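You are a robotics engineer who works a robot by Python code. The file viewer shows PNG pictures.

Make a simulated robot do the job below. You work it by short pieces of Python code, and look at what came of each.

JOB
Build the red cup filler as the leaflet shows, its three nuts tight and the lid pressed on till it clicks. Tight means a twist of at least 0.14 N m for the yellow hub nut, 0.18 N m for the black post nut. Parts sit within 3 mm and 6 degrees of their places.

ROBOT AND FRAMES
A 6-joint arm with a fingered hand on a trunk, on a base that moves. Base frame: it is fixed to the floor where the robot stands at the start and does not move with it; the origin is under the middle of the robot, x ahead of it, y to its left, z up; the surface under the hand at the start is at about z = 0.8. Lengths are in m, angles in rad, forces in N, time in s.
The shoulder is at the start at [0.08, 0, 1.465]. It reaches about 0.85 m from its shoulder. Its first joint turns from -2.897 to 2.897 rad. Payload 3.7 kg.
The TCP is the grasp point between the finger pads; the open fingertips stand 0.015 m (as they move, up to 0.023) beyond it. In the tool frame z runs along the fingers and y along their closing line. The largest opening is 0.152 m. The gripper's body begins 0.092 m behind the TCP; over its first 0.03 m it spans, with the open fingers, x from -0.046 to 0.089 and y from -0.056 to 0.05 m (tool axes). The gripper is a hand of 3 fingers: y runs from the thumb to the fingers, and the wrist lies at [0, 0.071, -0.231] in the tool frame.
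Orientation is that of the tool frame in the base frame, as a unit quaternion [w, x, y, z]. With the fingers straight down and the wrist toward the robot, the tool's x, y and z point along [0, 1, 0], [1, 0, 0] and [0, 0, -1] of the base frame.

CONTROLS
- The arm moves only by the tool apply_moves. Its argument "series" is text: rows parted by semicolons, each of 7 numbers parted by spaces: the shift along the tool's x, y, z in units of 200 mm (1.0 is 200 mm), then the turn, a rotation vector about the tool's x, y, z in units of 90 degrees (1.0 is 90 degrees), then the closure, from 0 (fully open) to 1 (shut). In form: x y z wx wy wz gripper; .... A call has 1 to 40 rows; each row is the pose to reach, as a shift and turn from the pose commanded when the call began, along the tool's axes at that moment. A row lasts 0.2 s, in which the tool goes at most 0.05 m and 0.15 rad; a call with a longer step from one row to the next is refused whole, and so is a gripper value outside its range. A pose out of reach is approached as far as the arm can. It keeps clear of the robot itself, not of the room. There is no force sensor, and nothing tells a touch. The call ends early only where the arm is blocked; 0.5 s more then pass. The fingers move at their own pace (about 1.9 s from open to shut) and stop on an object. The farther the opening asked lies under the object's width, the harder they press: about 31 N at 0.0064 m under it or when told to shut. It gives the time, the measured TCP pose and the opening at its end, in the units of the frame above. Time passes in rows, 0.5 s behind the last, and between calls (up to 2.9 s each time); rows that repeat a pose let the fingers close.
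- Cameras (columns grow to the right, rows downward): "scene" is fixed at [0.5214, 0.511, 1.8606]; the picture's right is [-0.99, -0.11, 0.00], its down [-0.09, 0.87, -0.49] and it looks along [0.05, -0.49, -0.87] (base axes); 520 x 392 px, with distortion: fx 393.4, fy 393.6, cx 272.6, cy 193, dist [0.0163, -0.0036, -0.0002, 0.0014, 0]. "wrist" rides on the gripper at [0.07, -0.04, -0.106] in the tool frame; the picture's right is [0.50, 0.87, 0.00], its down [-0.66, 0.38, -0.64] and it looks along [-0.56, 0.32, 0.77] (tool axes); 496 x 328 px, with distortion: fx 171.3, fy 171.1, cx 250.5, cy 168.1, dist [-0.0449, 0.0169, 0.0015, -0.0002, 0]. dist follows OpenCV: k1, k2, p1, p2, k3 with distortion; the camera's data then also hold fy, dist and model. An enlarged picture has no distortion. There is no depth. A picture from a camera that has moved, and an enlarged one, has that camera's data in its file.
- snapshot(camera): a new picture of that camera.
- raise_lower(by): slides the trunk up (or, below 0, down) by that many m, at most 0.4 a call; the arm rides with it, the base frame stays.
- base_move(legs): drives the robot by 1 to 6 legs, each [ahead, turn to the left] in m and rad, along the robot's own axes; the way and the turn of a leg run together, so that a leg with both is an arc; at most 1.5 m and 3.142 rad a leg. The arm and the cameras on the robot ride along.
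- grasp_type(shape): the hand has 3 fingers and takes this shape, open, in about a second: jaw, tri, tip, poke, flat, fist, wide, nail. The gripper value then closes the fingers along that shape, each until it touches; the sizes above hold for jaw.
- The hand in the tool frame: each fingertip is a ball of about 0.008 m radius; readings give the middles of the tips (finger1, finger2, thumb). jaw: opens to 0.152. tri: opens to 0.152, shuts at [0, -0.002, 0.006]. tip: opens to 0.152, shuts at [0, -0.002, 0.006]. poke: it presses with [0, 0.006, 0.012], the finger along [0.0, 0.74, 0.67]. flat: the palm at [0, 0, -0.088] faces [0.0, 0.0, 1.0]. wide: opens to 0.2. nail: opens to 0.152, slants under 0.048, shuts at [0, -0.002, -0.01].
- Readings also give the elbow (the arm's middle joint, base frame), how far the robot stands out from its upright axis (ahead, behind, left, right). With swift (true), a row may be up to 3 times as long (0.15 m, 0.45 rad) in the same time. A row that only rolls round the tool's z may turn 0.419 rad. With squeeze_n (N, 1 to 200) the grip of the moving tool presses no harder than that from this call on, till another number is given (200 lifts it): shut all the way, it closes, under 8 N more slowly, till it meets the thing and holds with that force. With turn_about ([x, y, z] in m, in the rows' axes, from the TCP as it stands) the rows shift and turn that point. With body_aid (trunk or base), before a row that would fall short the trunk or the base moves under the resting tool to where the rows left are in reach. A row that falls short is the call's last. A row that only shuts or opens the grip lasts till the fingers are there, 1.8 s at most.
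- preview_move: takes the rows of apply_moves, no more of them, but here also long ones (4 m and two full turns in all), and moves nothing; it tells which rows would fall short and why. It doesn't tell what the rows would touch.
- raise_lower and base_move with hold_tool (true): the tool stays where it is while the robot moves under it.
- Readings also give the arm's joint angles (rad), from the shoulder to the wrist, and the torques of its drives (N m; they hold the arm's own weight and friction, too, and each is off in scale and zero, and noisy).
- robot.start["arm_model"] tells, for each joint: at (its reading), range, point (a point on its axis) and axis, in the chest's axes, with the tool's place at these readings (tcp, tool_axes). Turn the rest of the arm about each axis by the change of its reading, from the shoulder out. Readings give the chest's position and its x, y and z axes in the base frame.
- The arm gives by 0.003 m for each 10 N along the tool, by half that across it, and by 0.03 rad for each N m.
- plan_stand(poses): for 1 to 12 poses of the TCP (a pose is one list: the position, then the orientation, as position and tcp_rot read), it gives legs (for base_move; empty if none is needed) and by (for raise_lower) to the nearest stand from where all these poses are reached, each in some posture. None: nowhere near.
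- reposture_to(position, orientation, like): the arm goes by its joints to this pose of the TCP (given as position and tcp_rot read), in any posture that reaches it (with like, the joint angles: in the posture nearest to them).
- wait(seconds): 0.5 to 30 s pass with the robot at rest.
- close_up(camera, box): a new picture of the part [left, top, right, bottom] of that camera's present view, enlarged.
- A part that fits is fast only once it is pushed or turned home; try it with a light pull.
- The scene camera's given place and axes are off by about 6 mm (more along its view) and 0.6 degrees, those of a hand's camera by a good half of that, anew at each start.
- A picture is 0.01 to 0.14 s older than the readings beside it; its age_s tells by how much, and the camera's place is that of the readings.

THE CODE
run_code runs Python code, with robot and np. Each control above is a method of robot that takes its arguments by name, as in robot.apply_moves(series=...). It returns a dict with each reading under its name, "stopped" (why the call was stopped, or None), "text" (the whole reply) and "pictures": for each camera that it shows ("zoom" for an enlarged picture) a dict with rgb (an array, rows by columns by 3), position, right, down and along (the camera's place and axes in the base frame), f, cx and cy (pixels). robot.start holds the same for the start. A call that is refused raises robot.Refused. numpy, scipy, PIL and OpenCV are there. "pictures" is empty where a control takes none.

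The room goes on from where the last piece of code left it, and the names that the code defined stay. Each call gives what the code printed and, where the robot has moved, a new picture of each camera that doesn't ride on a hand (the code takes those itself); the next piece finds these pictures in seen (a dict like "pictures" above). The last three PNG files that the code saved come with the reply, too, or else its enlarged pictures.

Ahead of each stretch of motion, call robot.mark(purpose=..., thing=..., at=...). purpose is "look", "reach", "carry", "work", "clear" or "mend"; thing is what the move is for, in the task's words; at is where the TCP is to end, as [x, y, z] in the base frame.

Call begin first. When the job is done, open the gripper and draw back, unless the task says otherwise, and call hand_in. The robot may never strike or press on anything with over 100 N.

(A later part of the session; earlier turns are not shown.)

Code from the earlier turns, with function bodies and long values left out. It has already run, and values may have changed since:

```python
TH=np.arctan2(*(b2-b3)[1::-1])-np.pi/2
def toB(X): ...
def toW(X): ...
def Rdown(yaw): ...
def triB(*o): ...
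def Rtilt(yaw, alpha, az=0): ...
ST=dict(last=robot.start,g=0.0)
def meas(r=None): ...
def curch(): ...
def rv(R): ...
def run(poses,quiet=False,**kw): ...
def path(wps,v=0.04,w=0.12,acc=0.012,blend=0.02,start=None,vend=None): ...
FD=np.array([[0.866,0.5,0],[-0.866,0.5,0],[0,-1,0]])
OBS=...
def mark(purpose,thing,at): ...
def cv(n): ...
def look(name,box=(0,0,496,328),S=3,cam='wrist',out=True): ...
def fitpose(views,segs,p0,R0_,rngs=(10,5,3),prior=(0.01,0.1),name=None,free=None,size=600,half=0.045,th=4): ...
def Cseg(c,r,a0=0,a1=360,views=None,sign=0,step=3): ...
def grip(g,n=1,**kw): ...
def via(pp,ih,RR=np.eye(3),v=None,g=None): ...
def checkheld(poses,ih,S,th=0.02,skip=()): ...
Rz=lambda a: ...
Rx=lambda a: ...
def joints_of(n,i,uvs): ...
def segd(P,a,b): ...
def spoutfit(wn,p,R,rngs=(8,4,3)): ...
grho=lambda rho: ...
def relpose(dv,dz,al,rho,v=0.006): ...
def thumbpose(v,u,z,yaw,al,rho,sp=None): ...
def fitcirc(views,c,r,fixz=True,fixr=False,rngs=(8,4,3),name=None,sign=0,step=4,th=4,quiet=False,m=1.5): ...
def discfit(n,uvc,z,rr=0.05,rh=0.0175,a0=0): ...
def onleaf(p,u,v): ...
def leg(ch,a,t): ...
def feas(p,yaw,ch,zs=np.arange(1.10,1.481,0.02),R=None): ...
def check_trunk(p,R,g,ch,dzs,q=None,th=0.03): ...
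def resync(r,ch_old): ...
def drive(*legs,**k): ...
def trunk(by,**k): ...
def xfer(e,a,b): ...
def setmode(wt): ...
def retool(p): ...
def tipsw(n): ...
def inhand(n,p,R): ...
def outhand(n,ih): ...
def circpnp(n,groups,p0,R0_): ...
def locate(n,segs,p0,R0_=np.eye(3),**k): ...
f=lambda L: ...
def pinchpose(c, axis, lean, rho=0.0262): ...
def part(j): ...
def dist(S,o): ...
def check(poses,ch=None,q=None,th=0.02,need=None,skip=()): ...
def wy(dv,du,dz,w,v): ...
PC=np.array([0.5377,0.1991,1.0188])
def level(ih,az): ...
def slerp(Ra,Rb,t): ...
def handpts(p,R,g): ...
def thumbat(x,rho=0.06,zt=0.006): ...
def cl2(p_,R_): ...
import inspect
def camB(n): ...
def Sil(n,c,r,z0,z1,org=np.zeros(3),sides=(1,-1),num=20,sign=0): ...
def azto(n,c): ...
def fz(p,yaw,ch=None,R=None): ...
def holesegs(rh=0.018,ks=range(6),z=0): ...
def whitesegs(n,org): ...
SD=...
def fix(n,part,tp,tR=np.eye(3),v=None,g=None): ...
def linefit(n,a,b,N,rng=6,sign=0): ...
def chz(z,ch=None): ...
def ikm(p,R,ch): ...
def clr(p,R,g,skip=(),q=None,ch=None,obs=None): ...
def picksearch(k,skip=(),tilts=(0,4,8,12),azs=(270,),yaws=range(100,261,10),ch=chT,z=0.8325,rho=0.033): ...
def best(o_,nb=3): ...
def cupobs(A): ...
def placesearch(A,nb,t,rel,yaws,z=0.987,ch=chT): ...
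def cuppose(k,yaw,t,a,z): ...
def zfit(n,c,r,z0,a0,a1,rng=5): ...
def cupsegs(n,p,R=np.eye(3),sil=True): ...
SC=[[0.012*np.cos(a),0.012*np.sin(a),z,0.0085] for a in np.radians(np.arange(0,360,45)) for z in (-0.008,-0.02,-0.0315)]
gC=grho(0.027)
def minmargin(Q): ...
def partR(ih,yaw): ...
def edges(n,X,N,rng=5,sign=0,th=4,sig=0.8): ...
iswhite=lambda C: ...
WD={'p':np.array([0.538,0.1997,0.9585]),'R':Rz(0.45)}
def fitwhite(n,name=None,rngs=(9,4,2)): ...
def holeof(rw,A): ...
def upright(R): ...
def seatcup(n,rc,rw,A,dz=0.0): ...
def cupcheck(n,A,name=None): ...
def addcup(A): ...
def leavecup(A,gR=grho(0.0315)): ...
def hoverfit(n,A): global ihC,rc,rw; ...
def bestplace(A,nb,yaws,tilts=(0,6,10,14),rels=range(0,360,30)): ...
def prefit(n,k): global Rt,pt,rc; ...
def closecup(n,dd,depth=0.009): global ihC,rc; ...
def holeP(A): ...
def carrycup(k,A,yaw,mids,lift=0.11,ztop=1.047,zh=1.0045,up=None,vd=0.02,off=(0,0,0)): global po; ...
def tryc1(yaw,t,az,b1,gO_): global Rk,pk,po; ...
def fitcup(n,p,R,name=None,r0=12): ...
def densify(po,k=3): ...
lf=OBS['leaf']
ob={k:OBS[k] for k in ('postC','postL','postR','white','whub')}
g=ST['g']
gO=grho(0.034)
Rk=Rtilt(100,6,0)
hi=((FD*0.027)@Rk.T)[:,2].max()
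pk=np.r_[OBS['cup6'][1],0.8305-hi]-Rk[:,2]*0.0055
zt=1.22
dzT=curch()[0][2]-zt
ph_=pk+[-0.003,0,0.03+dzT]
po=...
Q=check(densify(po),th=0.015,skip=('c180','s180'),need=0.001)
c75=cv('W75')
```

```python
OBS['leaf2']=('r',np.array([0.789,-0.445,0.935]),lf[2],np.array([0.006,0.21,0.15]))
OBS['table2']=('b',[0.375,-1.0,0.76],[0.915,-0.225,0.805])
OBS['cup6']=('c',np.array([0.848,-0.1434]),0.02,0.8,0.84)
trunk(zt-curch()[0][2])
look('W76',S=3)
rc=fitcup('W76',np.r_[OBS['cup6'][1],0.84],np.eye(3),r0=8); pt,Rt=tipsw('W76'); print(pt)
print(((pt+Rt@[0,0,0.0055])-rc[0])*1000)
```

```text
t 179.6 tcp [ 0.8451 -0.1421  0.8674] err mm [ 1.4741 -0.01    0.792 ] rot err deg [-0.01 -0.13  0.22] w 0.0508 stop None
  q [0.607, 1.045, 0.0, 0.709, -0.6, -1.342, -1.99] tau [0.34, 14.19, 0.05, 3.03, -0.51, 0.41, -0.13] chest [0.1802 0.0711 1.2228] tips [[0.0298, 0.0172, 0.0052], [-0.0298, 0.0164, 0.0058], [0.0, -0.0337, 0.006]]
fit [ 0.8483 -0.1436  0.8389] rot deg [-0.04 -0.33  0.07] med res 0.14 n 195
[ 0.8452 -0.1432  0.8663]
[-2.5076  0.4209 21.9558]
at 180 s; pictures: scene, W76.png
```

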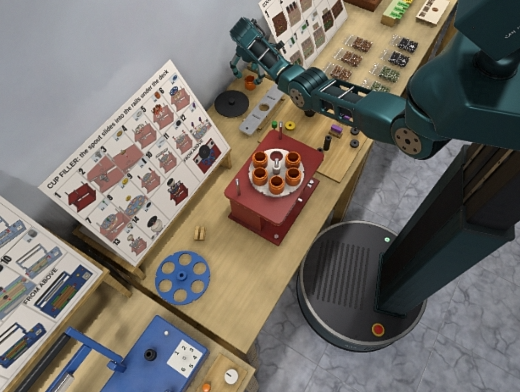

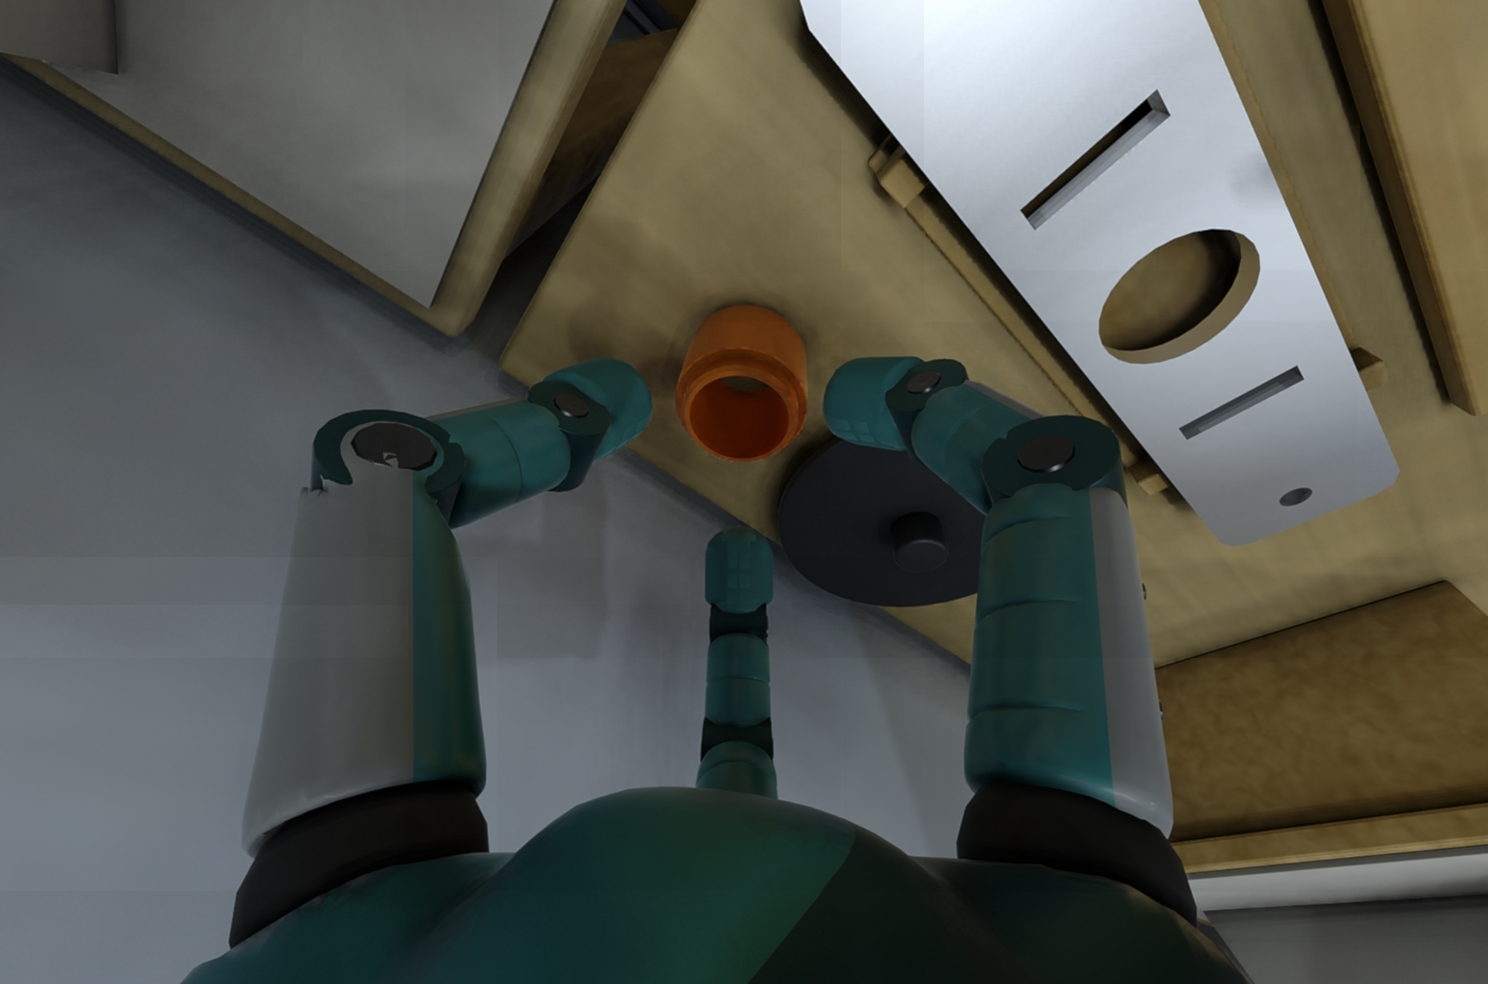

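```python
look('W76b',(250,0,490,210),S=5,out=False)
p1=ST['p']+[0.0025,-0.0004,-0.0338]
po=path([(p1,Rk,gO,0.012)],v=0.012)
check(po,th=0.015,skip=('cup6',),need=0.002)
run(po+[(p1,Rk,1.0)],squeeze_n=8)
look('W77',(170,90,330,200),S=5,out=False)
rc=fitcup('W77',*rc,name='fp.png'); ihC=inhand('W77',*rc); print(ihC[0])
look('W77b',(250,0,490,210),S=5)
```

```text
rows 4 ik err 0.0 limit margin 0.49 max step 0.06 end q [ 0.61  1.07  0.    0.53 -0.63 -1.21 -1.89]
  near: {'table': (13.1, 3, 'fing')}
t 181.8 tcp [ 0.8485 -0.1424  0.8311] err mm [ 2.4107  0.1077 -1.708 ] rot err deg [-0.03 -0.02 -0.01] w 0.0372 stop None
  q [0.606, 1.073, 0.0, 0.513, -0.63, -1.208, -1.888] tau [0.14, 14.43, 0.2, 2.97, -0.48, 0.39, -0.1] chest [0.1807 0.071  1.2227] tips [[0.0239, 0.0135, 0.0056], [-0.022, 0.0126, 0.0056], [-0.0003, -0.0264, 0.0058]]
fit [ 0.8484 -0.1434  0.8396] rot deg [ 0.39 -1.47  0.  ] med res 0.23 n 202
[-0.0015 -0.0007 -0.0085]
at 182 s; pictures: scene, fp.png, W77b.png
```

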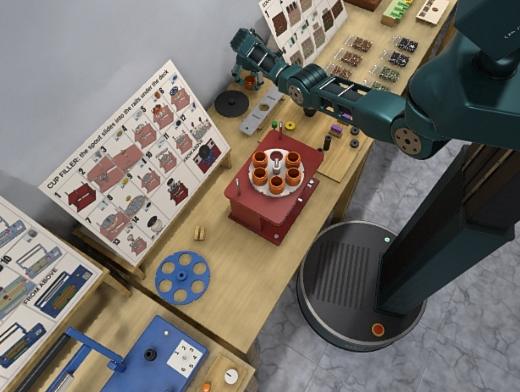

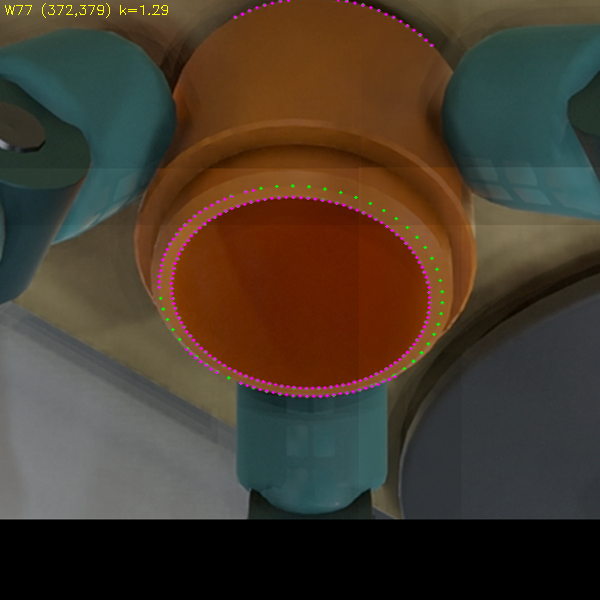

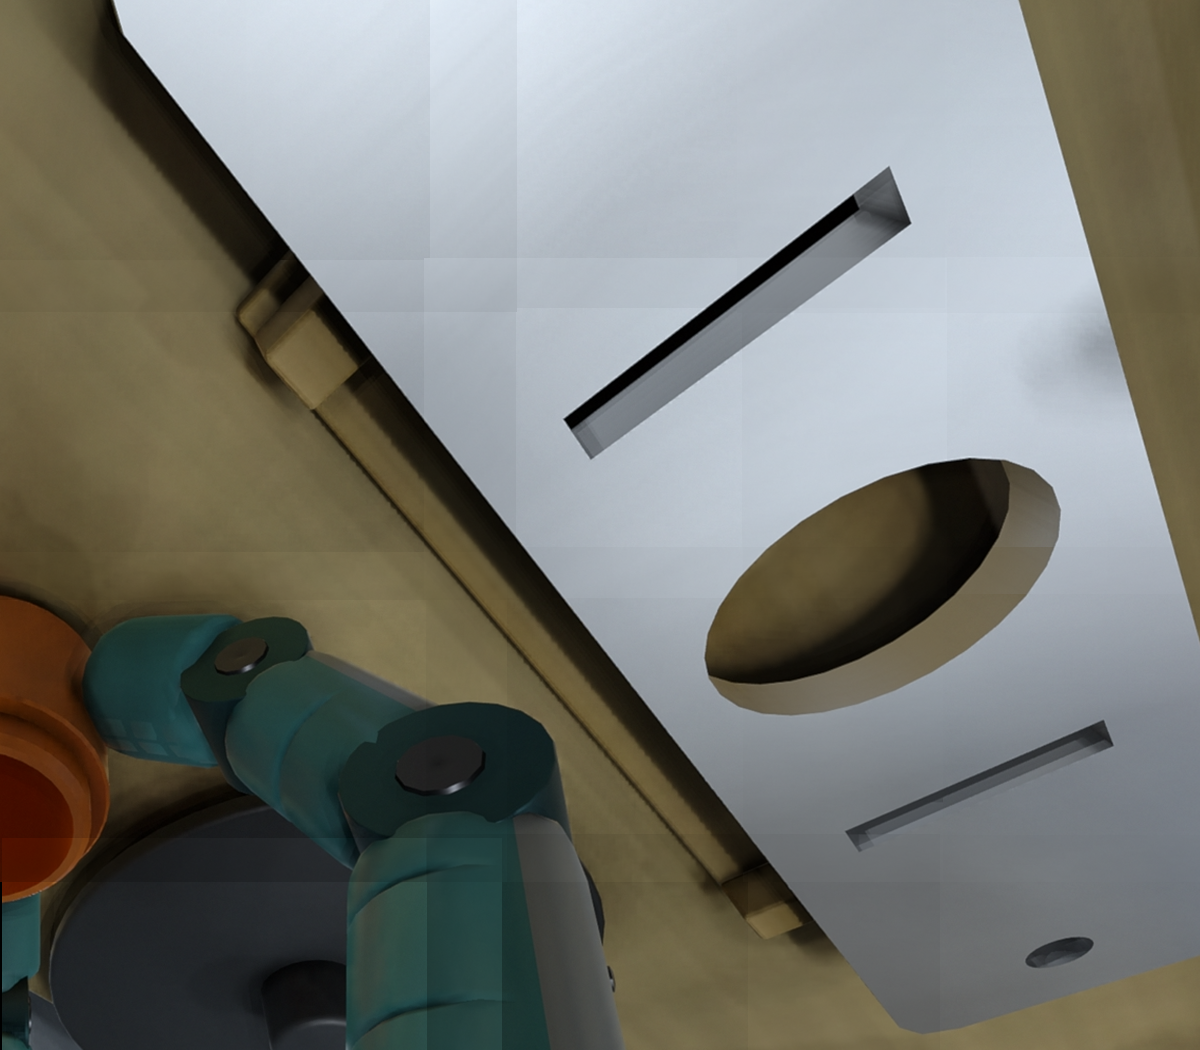

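```python
def holeP(A):
    a=np.radians(A)+rv(WD['R'])[2];return np.array([0.538+0.05*np.cos(a),0.1997+0.05*np.sin(a)])
for A in (0,60,120,180,240): addcup(A)
OBS['postC']=('c',np.array([0.538,0.1997]),0.005,0.95,1.019);OBS['whub']=('c',np.array([0.538,0.1997]),0.0107,0.953,0.987)
ob={k:OBS[k] for k in ('postC','postL','postR','white','whub','c240','s240','c0','s0')}
for y2 in (155,156,157,158,159,160,161,162):
    hv=via(np.r_[holeP(300),0.9935],ihC,partR(ihC,y2))
    print(y2,[ (k,round(1000*float(min(dist(handpts(hv[0]+[0,0,h_],hv[1],grho(rho)),o).min() for h_ in (0,0.015,0.03) for rho in (0.027,0.03))),1)) for k,o in ob.items() if k in('postC','whub','c240','c0')])
OBS.pop('cup6')
mark('carry','orange cup',hv[0])
trunk(1.478-curch()[0][2])
```

```text
155 [('postC', 2.6), ('whub', 2.0), ('c240', -2.5), ('c0', -0.7)]
156 [('postC', 1.8), ('whub', 1.4), ('c240', -1.8), ('c0', -0.1)]
157 [('postC', 0.9), ('whub', 0.8), ('c240', -1.1), ('c0', 0.5)]
158 [('postC', 0.1), ('whub', 0.3), ('c240', -0.4), ('c0', 1.1)]
159 [('postC', -0.7), ('whub', -0.2), ('c240', 0.3), ('c0', 1.8)]
160 [('postC', -1.5), ('whub', -0.8), ('c240', 1.1), ('c0', 2.4)]
161 [('postC', -2.3), ('whub', -1.3), ('c240', 1.8), ('c0', 3.0)]
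162 [('postC', -3.1), ('whub', -1.8), ('c240', 2.5), ('c0', 3.6)]
t 185.3 tcp [ 0.847  -0.1421  1.0865] err mm [ 0.8529  0.3782 -1.008 ] rot err deg [-0.03 -0.02 -0.01] w 0.0374 stop None
  q [0.604, 1.07, 0.0, 0.52, -0.63, -1.21, -1.888] tau [-0.17, 15.32, 0.15, 3.36, -0.38, 0.26, -0.14] chest [0.181  0.07   1.4774] tips [[0.0232, 0.0129, 0.0062], [-0.022, 0.0126, 0.0056], [-0.0003, -0.0264, 0.0058]]
at 185 s; pictures: scene
```

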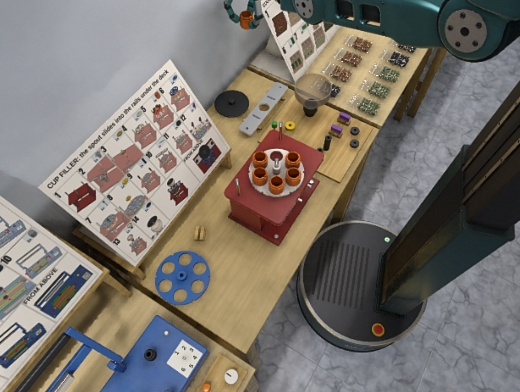

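```python
look('S78',(200,60,380,200),S=6,cam='scene')
hv=via(np.r_[holeP(300),1.008],ihC,partR(ihC,159));Ra=ST['R']
po=path([(np.array([0.68,0.03,1.085]),slerp(Ra,hv[1],0.7),1.0,0.048),(hv[0]+[0.015,-0.012,0.062],hv[1],1.0,0.04),(hv[0]+[0,0,0.046],hv[1],1.0,0.025),(hv[0],hv[1],1.0,0.011)],v=0.048,w=0.13,blend=0.012)
Q=check([(a,b,gC) for a,b,_ in densify(po)],th=0.012,need=0.0005);checkheld(densify(po),ihC,SC,th=0.015);print(minmargin(Q),len(po))
run(po)
hoverfit('W79',300)
```

```text
rows 54 ik err 2e-05 limit margin 0.249 max step 0.09 end q [ 0.01 -0.12  0.    2.19 -0.37 -1.44 -2.52]
  near: {'postC': (0.7, 53, 'fing'), 'whub': (6.7, 53, 'fing'), 'c240': (2.5, 53, 'fing'), 's240': (3.9, 53, 'fing'), 'c0': (4.7, 53, 'fing'), 's0': (5.6, 53, 'fing')}
  held near: {'postR': (np.float64(14.0), 31), 'white': (np.float64(9.5), 53), 'c240': (np.float64(9.9), 53), 's240': (np.float64(12.4), 53), 'c0': (np.float64(9.5), 53), 's0': (np.float64(12.0), 53)}
0.24858618873469585 18
t 189.4 tcp [0.564  0.1563 0.9984] err mm [ 1.0628  0.0613 -1.0239] rot err deg [ 0.08  0.04 -0.  ] w 0.0376 stop None
  q [0.016, -0.122, 0.0, 2.185, -0.367, -1.435, -2.52] tau [0.22, 2.71, 0.45, 3.54, -0.38, 0.58, -0.11] chest [0.1808 0.0701 1.4774] tips [[0.0232, 0.0129, 0.0062], [-0.022, 0.0126, 0.0056], [-0.0003, -0.0264, 0.0058]]
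fit [0.5658 0.1573 1.007 ] rot deg [-0.1   0.93 58.96] med res 0.19 n 238
[-0.0024 -0.0006 -0.0086] [-0.0015 -0.0007 -0.0085]
fit [0.5382 0.1997 0.9576] rot deg [-0.74 -0.    0.96] med res 0.16 n 80
hole [0.5639 0.1569 0.9581] foot [0.5653 0.157  0.967 ] tilt 0.89
at 189 s; pictures: scene, S78.png, W79.png, fp.png
```

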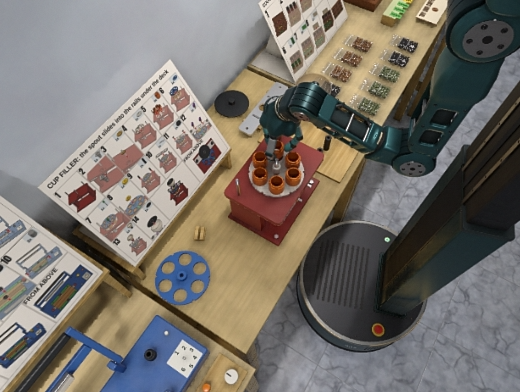

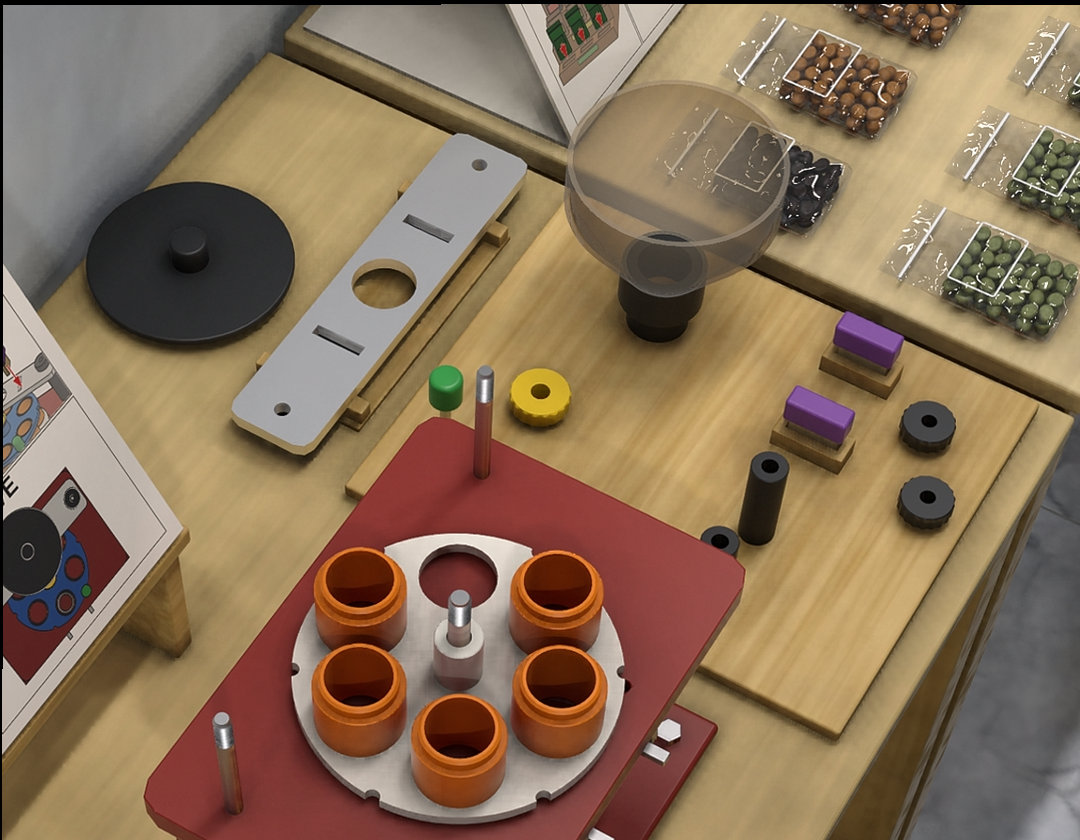

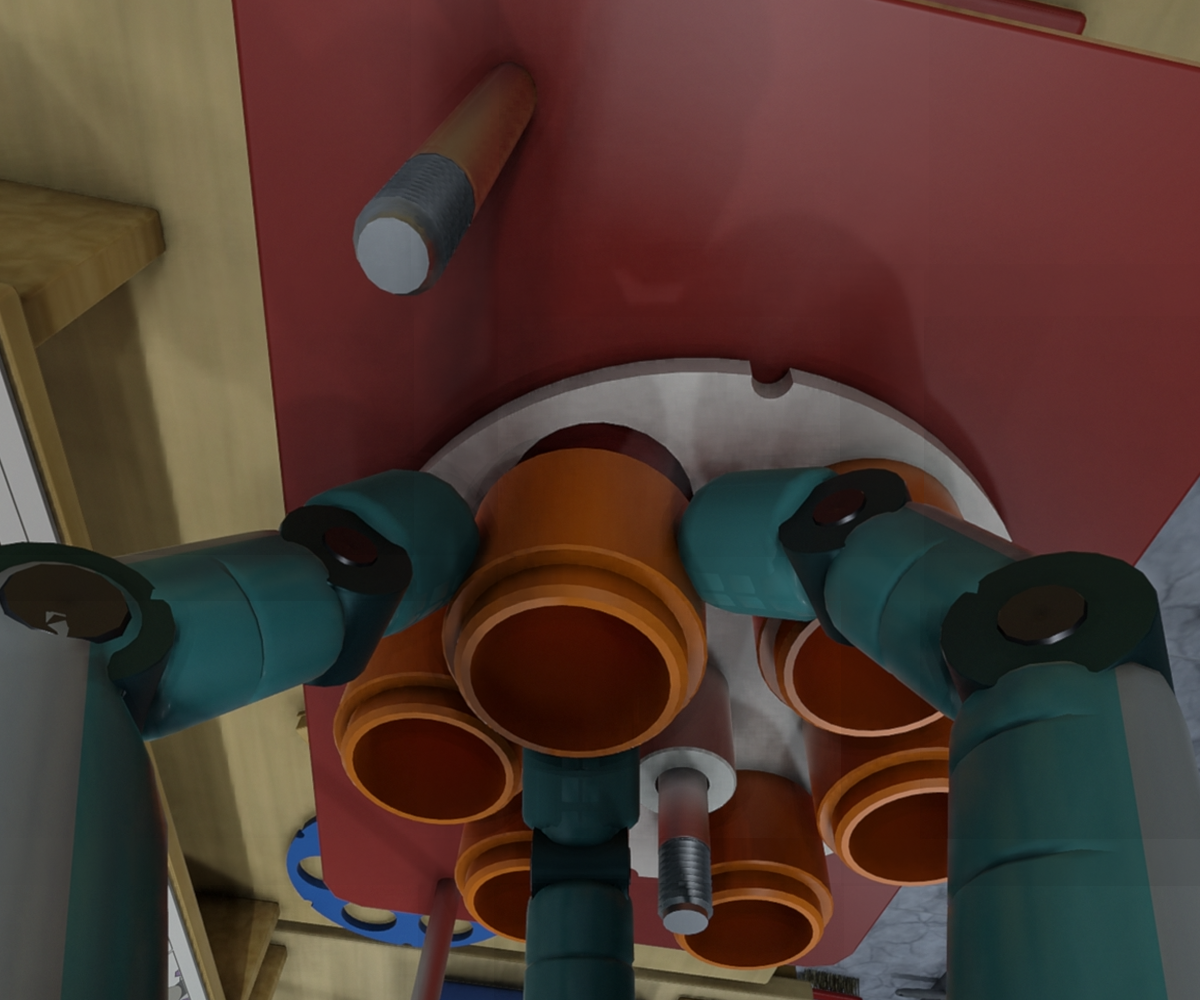

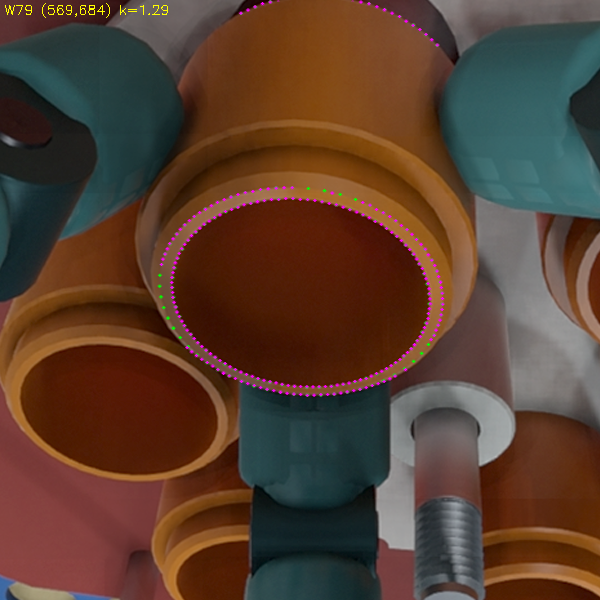

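```python
def notchseg(A,rn=0.0035,rc_=0.074,z=0,sign=0): 
    a=np.radians(A);return Cseg([rc_*np.cos(a),rc_*np.sin(a),z],rn,A+180-75,A+180+75,step=8,sign=sign)
n='W79'
sg=[Cseg([0.025,-0.0433,0],0.018,190,330,step=3,sign=1),Cseg([0,0,0],0.074,225,315,step=2,sign=-1),Cseg([0,0,0.0284],0.0107,150,330,step=6),notchseg(270,sign=1)]
rw=fitpose([n],sg,WD['p'],WD['R'],rngs=(8,4,2),prior=(0.002,0.002,0.002,0.001,0.001,0.03),name='fp.png',half=0.075,size=900)
print(holeof(rw,300))
```

```text
fit [0.5382 0.1999 0.958 ] rot deg [-0.04  0.01  0.97] med res 0.18 n 121
[0.5639 0.157  0.958 ]
at 189 s; pictures: fp.png
```

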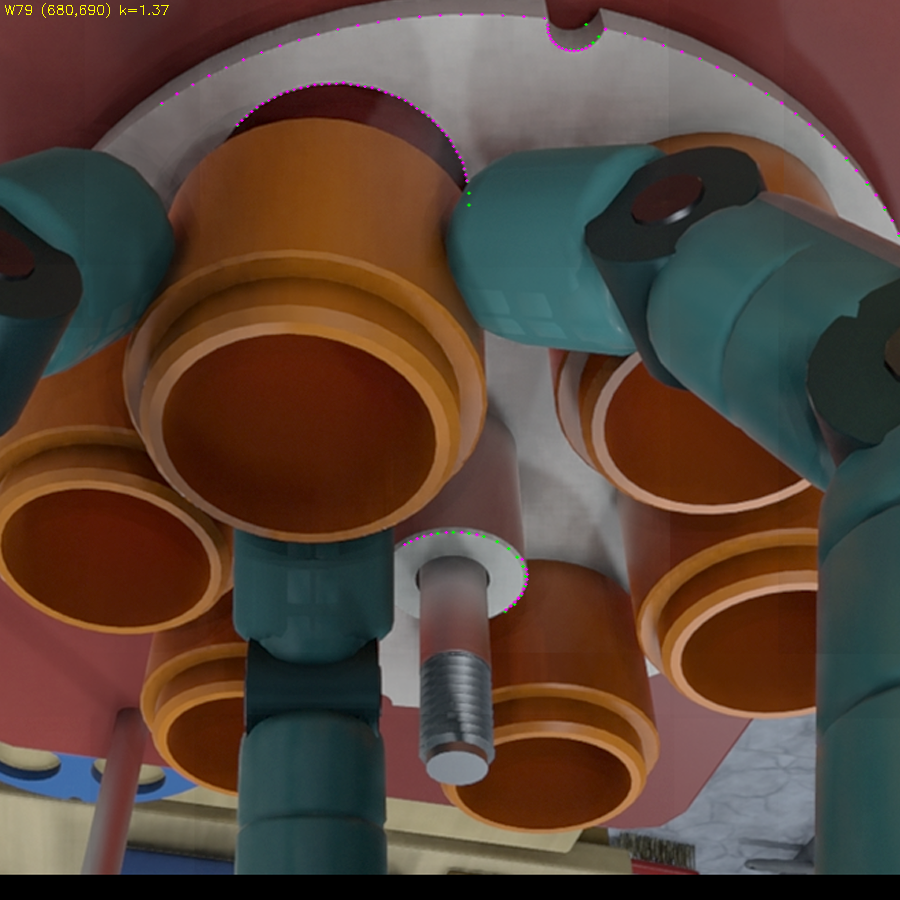

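```python
seatcup('W79',rc,rw,300)
n='W80';look(n,(130,30,370,230),S=5,out=False)
rc=fitcup(n,*outhand(n,ihC))
rw=fitpose([n],sg[1:],rw[0],rw[1],rngs=(8,4,2),prior=(0.002,0.002,0.002,0.001,0.001,0.03),name='fp.png',half=0.075,size=900)
print((rc[0]-holeof(rw,300))*1000)
```

```text
t 190.9 tcp [0.5635 0.1563 0.9861] err mm [2.2891 0.2536 0.7499] rot err deg [-0.1   0.29 -0.12] w 0.0374 stop None
  q [0.016, -0.148, 0.0, 2.154, -0.37, -1.372, -2.494] tau [0.15, 2.99, 0.53, 3.45, -0.37, 0.55, -0.04] chest [0.1806 0.0702 1.4774] tips [[0.0232, 0.0129, 0.0062], [-0.022, 0.0126, 0.0056], [-0.0003, -0.0264, 0.0058]]
fit [0.5635 0.1568 0.9936] rot deg [ 0.62 -0.59 58.99] med res 0.21 n 246
fit [0.538  0.2006 0.9571] rot deg [-0.04  0.02  0.91] med res 0.43 n 82
[-0.2027 -0.9019 36.4949]
at 191 s; pictures: scene, fp.png
```

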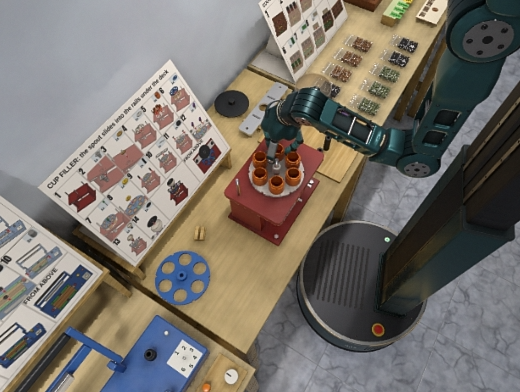

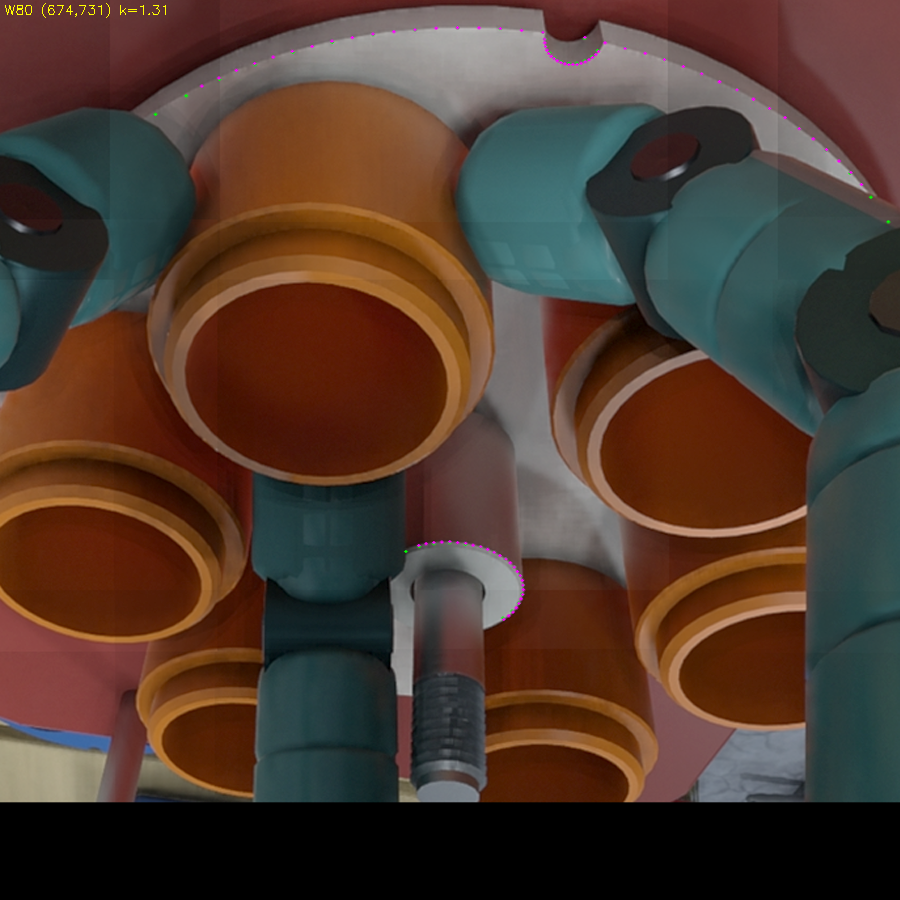

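```python
leavecup(300,grho(0.0312))
g=ST['g']
BH=np.array([0.6303,0.5354]);R170=Rdown(170)
print([ (yaw,fz([*BH,0.82],yaw)) for yaw in (160,170,180,190)])
zt=1.335;dzT=curch()[0][2]-zt
gB=grho(0.030)
ph_=np.array([BH[0]-0.008,BH[1],0.862+dzT])
po=path([(ST['p']+[0,0,0.06],None,g,0.014),(np.array([0.565,0.27,1.06]),slerp(ST['R'],R170,0.4),gB,0.045),(np.array([0.585,0.40,1.05]),R170,gB,0.048),(ph_,R170,gB,0.048)],v=0.048,w=0.13,blend=0.014)
Q=check(densify(po),th=0.015,skip=('c300','s300'),need=-0.001); print(minmargin(Q),len(po))
check_trunk(ph_,R170,gB,curch(),-np.linspace(0,dzT,10),q=Q[-1],th=0.05)
```

```text
t 192.0 tcp [0.5634 0.1564 0.9863] err mm [2.2471 0.3444 0.9499] rot err deg [-0.1   0.29 -0.12] w 0.0446 stop None
  q [0.016, -0.148, 0.0, 2.154, -0.37, -1.372, -2.494] tau [-0.23, 3.3, 0.42, 3.32, -0.33, 0.52, -0.03] chest [0.1806 0.0702 1.4774] tips [[0.027, 0.0146, 0.0075], [-0.0272, 0.0144, 0.0066], [0.0002, -0.0305, 0.0064]]
[(160, (1.2, 1.28, 0.59)), (170, (1.2, 1.3, 0.66)), (180, (1.2, 1.32, 0.76)), (190, (1.2, 1.34, 0.76))]
rows 48 ik err 2e-05 limit margin 0.246 max step 0.09 end q [-0.68  0.86  0.    0.67 -0.66 -1.28 -1.86]
  near: {'postC': (-2.7, 1, 'fing'), 'white': (11.2, 0, 'fing'), 'whub': (-1.3, 0, 'fing'), 'c240': (-0.3, 1, 'fing'), 's240': (2.2, 2, 'fing'), 'c0': (3.5, 0, 'fing'), 's0': (6.0, 0, 'fing')}
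Traceback (most recent call last):
  File "code187", line 9, in <module>
    Q=check(densify(po),th=0.015,skip=('c300','s300'),need=-0.001); print(minmargin(Q),len(po))
  File "code82", line 28, in check
    assert min(v[0] for v in res.values())>need,'too near'
           ^^^^^^^^^^^^^^^^^^^^^^^^^^^^^^^^^^^^
AssertionError: too near
at 192 s; pictures: scene
```

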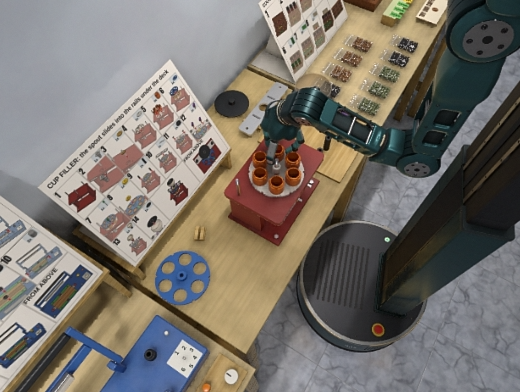

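```python
RB=Rdown(177);zt=1.305;dzT=curch()[0][2]-zt
ph_=np.array([BH[0]-0.008,BH[1],0.86+dzT])
po=path([(ST['p']+[0.0015,0,0.008],None,g,0.008),(ST['p']+[0.002,0,0.06],None,g,0.014),(np.array([0.565,0.27,1.06]),slerp(ST['R'],RB,0.4),gB,0.045),(np.array([0.585,0.40,1.055]),RB,gB,0.048),(ph_,RB,gB,0.048)],v=0.048,w=0.13,blend=0.008)
Q=check(densify(po),th=0.015,skip=('c300','s300'),need=-0.003); print(minmargin(Q),len(po))
check_trunk(ph_,RB,gB,curch(),-np.linspace(0,dzT,10),q=Q[-1],th=0.05)
print(ikm(np.r_[BH,0.819],RB,chz(zt+0.003)))
mark('reach','blue disc',[*BH,0.82])
run(po)
look('S81',(230,130,330,220),S=6,cam='scene')
for A in range(0,360,60):
    fitcirc(['S81'],np.r_[holeP(A),0.9935],0.015,sign=1,rngs=(5,3))
print(fitcirc(['S81'],[0.538,0.1997,1.0188],0.004,rngs=(3,2),step=10))
```

```text
rows 225 ik err 2.22297 limit margin 0.0 max step 5.4 end q [ 2.5   1.63  0.    0.43 -0.23  0.47  0.79]
  near: {'table': (-69.9, 62, 'arm'), 'deck': (-4.4, 47, 'cam'), 'legL': (3.7, 47, 'cam'), 'postC': (-2.4, 0, 'fing'), 'bar1': (-4.0, 51, 'fing'), 'plate': (-7.7, 51, 'fing'), 'blue': (2.4, 56, 'palm'), 'baseplate': (1.6, 55, 'cam'), 'white': (10.5, 0, 'fing'), 'whub': (-1.3, 0, 'fing'), 'c240': (-0.1, 0, 'fing'), 's240': (2.4, 0, 'fing'), 'c0': (2.5, 2, 'fing'), 's0': (4.8, 3, 'fing')}
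Traceback (most recent call last):
  File "code188", line 4, in <module>
    Q=check(densify(po),th=0.015,skip=('c300','s300'),need=-0.003); print(minmargin(Q),len(po))
  File "code82", line 28, in check
    assert min(v[0] for v in res.values())>need,'too near'
           ^^^^^^^^^^^^^^^^^^^^^^^^^^^^^^^^^^^^
AssertionError: too near
at 192 s; pictures: none, as the robot has not moved
```

```python
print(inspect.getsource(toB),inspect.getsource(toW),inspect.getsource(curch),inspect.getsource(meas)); print(TH)
import types
used=set()
for k,v in list(globals().items()):
    if isinstance(v,types.FunctionType):
        def names(co):
            s=set(co.co_names)
            for c_ in co.co_consts:
                if isinstance(c_,types.CodeType): s|=names(c_)
            return s
        used|={x for x in names(v.__code__) if x in globals() and not callable(globals()[x]) and not isinstance(globals()[x],types.ModuleType)}
print(sorted(used))
```

```text
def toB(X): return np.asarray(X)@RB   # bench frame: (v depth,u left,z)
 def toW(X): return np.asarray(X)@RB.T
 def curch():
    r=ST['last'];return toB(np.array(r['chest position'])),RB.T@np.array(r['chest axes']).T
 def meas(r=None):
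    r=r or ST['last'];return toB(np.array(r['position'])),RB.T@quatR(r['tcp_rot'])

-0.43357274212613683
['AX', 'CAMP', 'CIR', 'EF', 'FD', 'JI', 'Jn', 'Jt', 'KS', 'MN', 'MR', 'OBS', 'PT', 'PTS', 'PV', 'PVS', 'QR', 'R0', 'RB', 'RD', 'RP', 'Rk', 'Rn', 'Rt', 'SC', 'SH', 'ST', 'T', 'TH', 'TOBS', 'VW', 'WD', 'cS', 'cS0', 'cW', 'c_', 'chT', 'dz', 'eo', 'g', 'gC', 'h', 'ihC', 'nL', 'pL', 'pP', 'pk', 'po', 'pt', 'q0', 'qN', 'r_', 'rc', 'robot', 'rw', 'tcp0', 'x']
at 192 s; pictures: none, as the robot has not moved
```

```python
RB=Rz(np.degrees(TH))
print(meas()[0],curch()[0]); assert np.linalg.norm(meas()[0]-[0.5634,0.1564,0.9863])<2e-4
Rbl=Rdown(177);zt=1.305;dzT=curch()[0][2]-zt
ph_=np.array([BH[0]-0.008,BH[1],0.86+dzT])
po=path([(ST['p']+[0.0015,0,0.008],None,g,0.008),(ST['p']+[0.002,0,0.06],None,g,0.014),(np.array([0.565,0.27,1.06]),slerp(ST['R'],Rbl,0.4),gB,0.045),(np.array([0.585,0.40,1.055]),Rbl,gB,0.048),(ph_,Rbl,gB,0.048)],v=0.048,w=0.13,blend=0.008)
Q=check(densify(po),th=0.015,skip=('c300','s300'),need=-0.003); print(minmargin(Q),len(po))
check_trunk(ph_,Rbl,gB,curch(),-np.linspace(0,dzT,10),q=Q[-1],th=0.05)
print(ikm(np.r_[BH,0.819],Rbl,chz(zt+0.003)))
mark('reach','blue disc',[*BH,0.82])
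run(po)
look('S81',(230,130,330,220),S=6,cam='scene')
for A in range(0,360,60):
    fitcirc(['S81'],np.r_[holeP(A),0.9935],0.015,sign=1,rngs=(5,3))
print(fitcirc(['S81'],[0.538,0.1997,1.0188],0.004,rngs=(3,2),step=10))
```

```text
[0.5634 0.1564 0.9863] [0.1806 0.0702 1.4774]
rows 48 ik err 1e-05 limit margin 0.249 max step 0.08 end q [-0.67  0.8   0.    0.9  -0.6  -1.34 -2.07]
  near: {'postC': (-2.4, 0, 'fing'), 'white': (10.4, 0, 'fing'), 'whub': (-1.3, 0, 'fing'), 'c240': (-0.1, 0, 'fing'), 's240': (2.4, 0, 'fing'), 'c0': (2.5, 2, 'fing'), 's0': (4.8, 3, 'fing')}
0.24949580690807993 16
  trunk: {'shelf': (np.float64(0.0168), np.float64(-0.172), 'fing'), 'leaf': (np.float64(0.0191), np.float64(-0.172), 'fing'), 'bhub': (np.float64(0.0262), np.float64(-0.172), 'fing'), 'table': (np.float64(0.0438), np.float64(-0.172), 'fing'), 'blue': (np.float64(0.0393), np.float64(-0.172), 'fing')}
(array([-0.6609,  0.8573,  0.    ,  0.6115, -0.6462, -1.1483, -1.9413]), np.float64(0.5766284716037554))
t 195.7 tcp [0.622  0.5355 1.0318] err mm [-0.3007  0.0572 -0.6   ] rot err deg [-0.32  0.35  0.1 ] w 0.0441 stop None
  q [-0.672, 0.805, 0.0, 0.885, -0.602, -1.339, -2.072] tau [0.34, 13.2, 0.05, 3.2, -0.52, 0.18, -0.07] chest [0.1807 0.0704 1.4774] tips [[0.0272, 0.0162, 0.0065], [-0.0272, 0.0144, 0.0066], [0.0004, -0.0299, 0.0063]]
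circ [0.5881 0.1993 0.9935] dia 29.73 res 0.06 n 90
circ [0.5629 0.2426 0.9935] dia 28.39 res 0.75 n 29
circ [0.5305 0.2338 0.9935] dia 67.19 res 0.21 n 11
circ [0.4879 0.2008 0.9935] dia 30.43 res 0.45 n 16
numpy/_core/fromnumeric.py:3860: RuntimeWarning: Mean of empty slice.
  return _methods._mean(a, axis=axis, dtype=dtype,
numpy/_core/_methods.py:144: RuntimeWarning: invalid value encountered in scalar divide
  ret = ret.dtype.type(ret / rcount)
circ [0.5137 0.156  0.9935] dia 30.0 res nan n 0
circ [0.563  0.1554 0.9935] dia 29.91 res 0.08 n 47
circ [0.5429 0.2019 1.0188] dia 16.57 res 0.05 n 3
(array([0.5429, 0.2019, 1.0188]), np.float64(0.008286969080786388))
at 196 s; pictures: scene, S81.png
```

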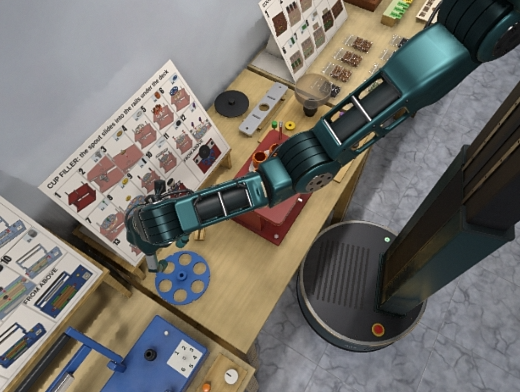

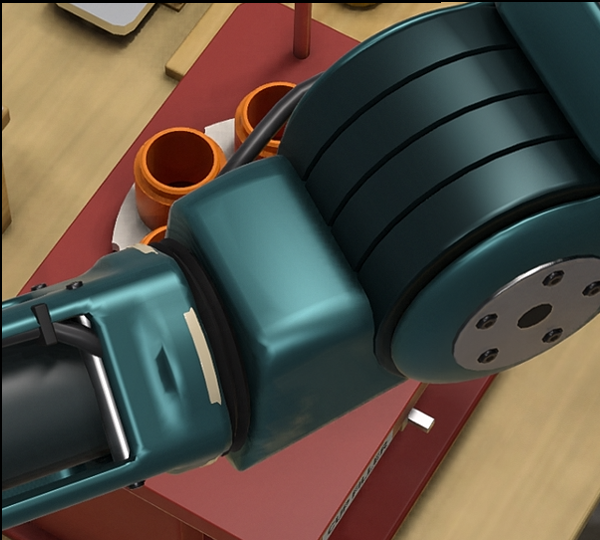

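```python
trunk(zt-curch()[0][2])
look('W82',(130,10,370,230),S=5)
n='W82'
rb=fitpose([n],holesegs(),np.array([*BH,0.8055]),np.eye(3),rngs=(8,3,2),prior=(0.003,0.03))
print(fitcirc([n],[*rb[0][:2],0.8192],0.0055,rngs=(5,2),fixz=False,fixr=True)); print(fitcirc([n],[*rb[0][:2],0.8192],0.0125,rngs=(5,2)))
pt,Rt=tipsw(n);print(pt)
```

```text
t 198.2 tcp [0.6218 0.5362 0.8599] err mm [-0.546   0.8252  0.5   ] rot err deg [-0.13  0.22  0.1 ] w 0.0441 stop None
  q [-0.672, 0.803, 0.0, 0.895, -0.6, -1.344, -2.075] tau [-0.24, 13.54, 0.12, 2.97, -0.51, 0.35, -0.06] chest [0.1802 0.0707 1.3044] tips [[0.0272, 0.0162, 0.0065], [-0.0272, 0.0144, 0.0066], [0.0004, -0.0299, 0.0063]]
fit [0.63   0.5359 0.806 ] rot deg [ 0.   -0.15 -0.08] med res 0.19 n 348
circ [0.6302 0.5355 0.8207] dia 11.0 res 0.05 n 90
(array([0.6302, 0.5355, 0.8207]), 0.0055)
circ [0.6299 0.5362 0.8192] dia 25.08 res 0.12 n 84
(array([0.6299, 0.5362, 0.8192]), np.float64(0.012538541269431863))
[0.6226 0.5359 0.8596]
at 198 s; pictures: scene, W82.png
```

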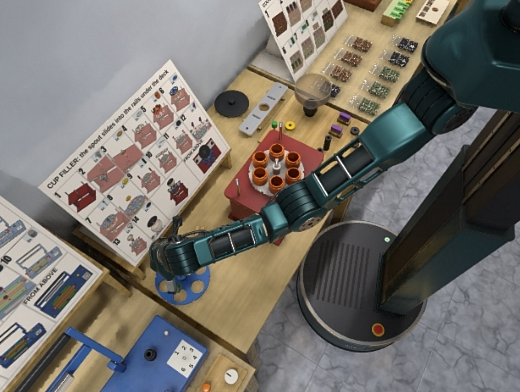

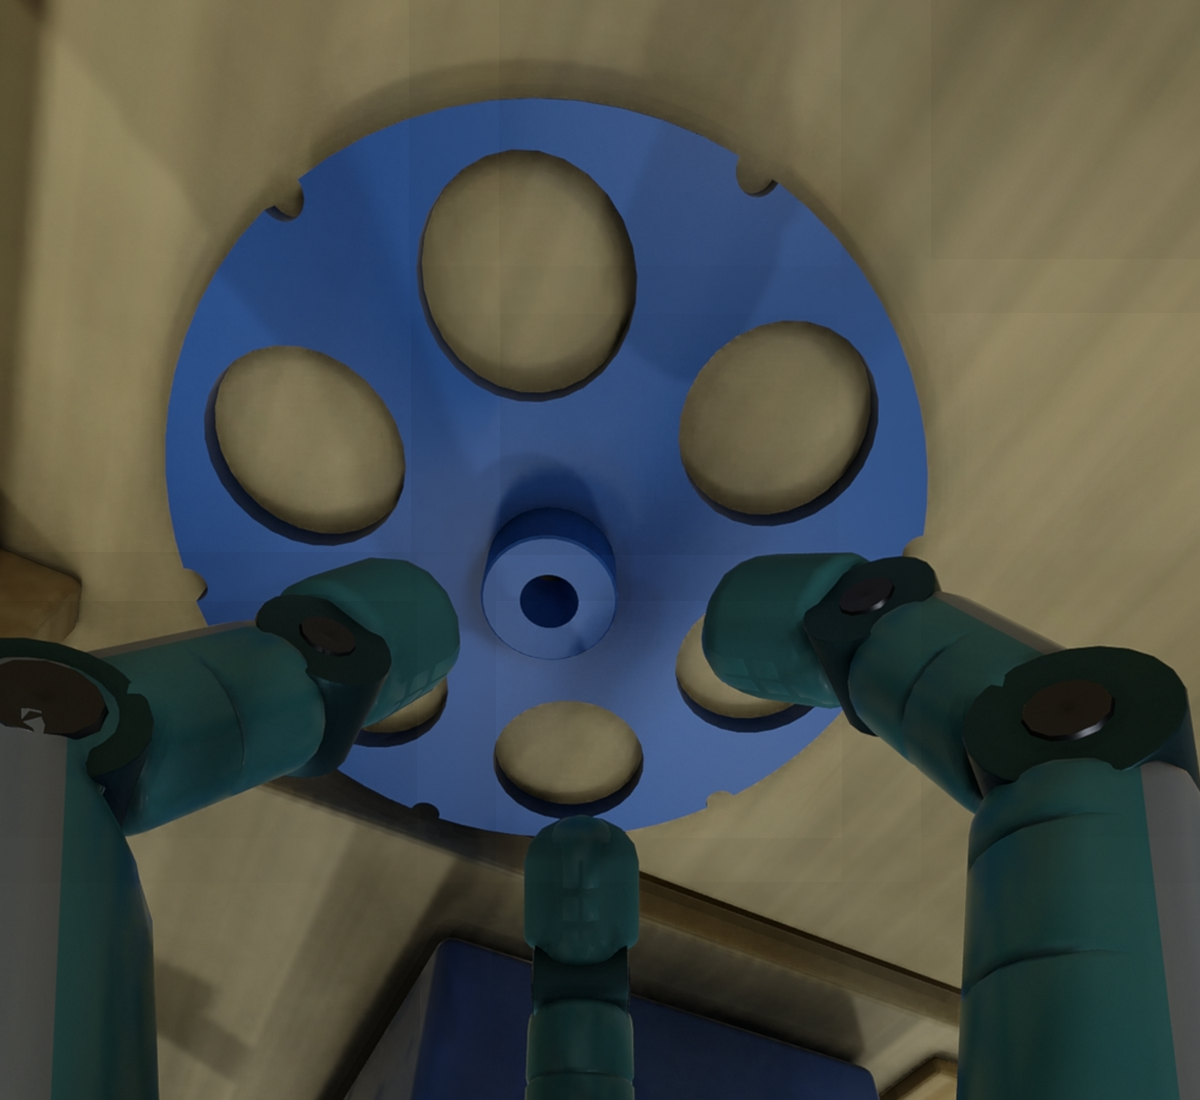

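```python
p1=ST['p']+np.array([0.630,0.5359,0.8205])-pt
gB2=grho(0.027)
po=path([(p1+[0,0,0.012],Rbl,gB2,0.014),(p1,Rbl,gB2,0.006)],v=0.014,blend=0.004)
check(po,th=0.015,need=-0.003)
run(po)
look('W83',(130,10,370,230),S=4,out=False);n='W83'
def bluesegs(n,org,R=np.eye(3),hub=True):
    d=R.T@(camB(n)-org);az=np.degrees(np.arctan2(d[1],d[0])); ks=[k for k in range(6) if abs((60*k-az+180)%360-180)<80]
    return holesegs(ks=ks)+([Cseg([0,0,0.014],0.0055,step=6)] if hub else [])+[Cseg([0,0,0],0.074,az-75,az+75,step=2)]
rb=fitpose([n],bluesegs(n,rb[0]),rb[0],np.eye(3),rngs=(8,3,2),prior=(0.003,0.03)); print(inhand(n,*rb)[0])
```

```text
rows 5 ik err 0.0 limit margin 0.62 max step 0.08 end q [-0.66  0.85  0.    0.66 -0.64 -1.17 -1.96]
  near: {'table': (4.1, 4, 'fing'), 'shelf': (11.8, 1, 'fing'), 'blue': (-0.4, 4, 'fing'), 'bhub': (5.8, 4, 'fing')}
t 199.5 tcp [0.63   0.537  0.8214] err mm [0.2792 1.5464 1.06  ] rot err deg [-0.13  0.22  0.1 ] w 0.0389 stop None
  q [-0.661, 0.852, 0.0, 0.646, -0.635, -1.173, -1.963] tau [-0.3, 11.71, 0.69, 2.88, -0.32, 0.25, -0.1] chest [0.1802 0.0706 1.3045] tips [[0.0228, 0.0128, 0.0063], [-0.024, 0.0139, 0.0063], [-0.0004, -0.0268, 0.005]]
fit [0.6301 0.5362 0.8058] rot deg [ 0.04  0.03 -0.02] med res 0.16 n 296
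[0.0005 0.0001 0.015 ]
at 199 s; pictures: scene, 1401_zoom.png, 1402_zoom.png, 1403_zoom.png
```

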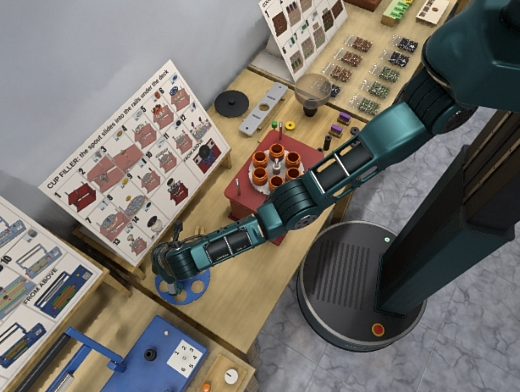

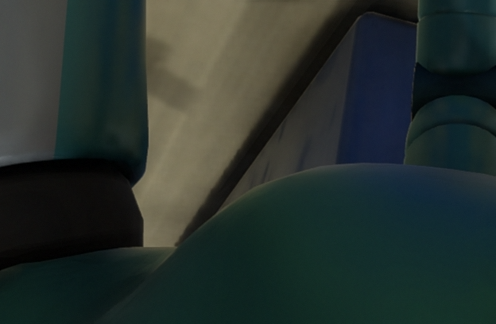

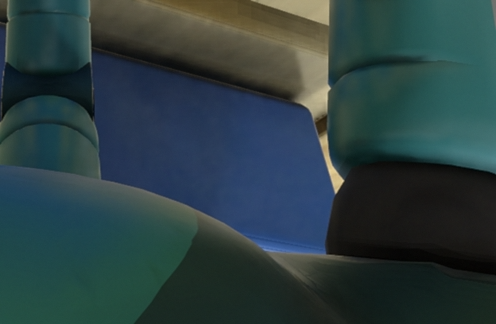

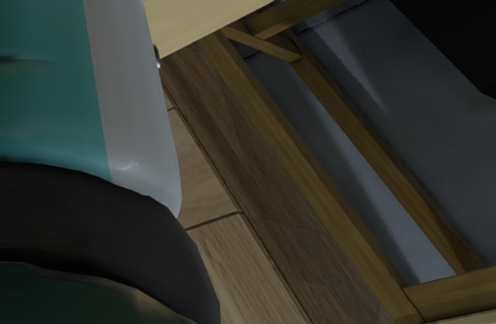

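```python
grip(1.0,squeeze_n=10)
OBS.pop('blue');OBS.pop('bhub')
ihB=inhand('W83',*rb); gBh=grho(0.019)
po=path([(ST['p']+[-0.002,0,0.015],None,1.0,0.008),(ST['p']+[-0.04,-0.005,0.04],None,1.0,0.02)],v=0.02,acc=0.008,blend=0.008)
check([(a,b,gBh) for a,b,_ in po],th=0.015);checkheld(po,ihB,SD,th=0.03)
mark('carry','blue disc',[PC[0],PC[1],1.008])
run(po)
look('W84',(130,10,370,230),S=4);n='W84'
p_,R_=outhand(n,ihB)
rb=fitpose([n],bluesegs(n,p_),p_,R_,rngs=(8,3,2),prior=(0.003,0.03)); ihB=inhand(n,*rb); print(ihB[0])
```

```text
t 200.2 tcp [0.6297 0.5367 0.8214] err mm [-0.0418  1.2877  1.06  ] rot err deg [-0.03  0.16  0.1 ] w 0.0278 stop None
  q [-0.661, 0.85, 0.0, 0.649, -0.637, -1.175, -1.963] tau [0.11, 11.36, 0.24, 2.58, -0.21, 0.31, -0.08] chest [0.1801 0.0704 1.3044] tips [[0.019, 0.011, 0.006], [-0.0182, 0.0107, 0.0059], [-0.0002, -0.0215, 0.0053]]
rows 6 ik err 2e-05 limit margin 0.563 max step 0.13 end q [-0.72  0.71  0.    1.08 -0.61 -1.44 -2.09]
  near: {'table': (10.1, 0, 'fing')}
  held near: {'table': (np.float64(0.6), 0)}
t 201.9 tcp [0.5888 0.5314 0.8609] err mm [-0.9148  1.0297  0.56  ] rot err deg [0.03 0.25 0.1 ] w 0.0221 stop None
  q [-0.721, 0.705, 0.0, 1.091, -0.607, -1.45, -2.091] tau [-0.13, 13.03, 0.17, 3.32, -0.5, 0.38, -0.16] chest [0.1805 0.071  1.3044] tips [[0.0176, 0.0102, 0.006], [-0.0137, 0.0079, 0.0047], [0.0004, -0.0185, 0.0059]]
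fit [0.5883 0.5301 0.8419] rot deg [3.64 1.51 2.41] med res 0.2 n 323
[ 0.0003 -0.0001  0.0189]
at 202 s; pictures: scene, W84.png
```

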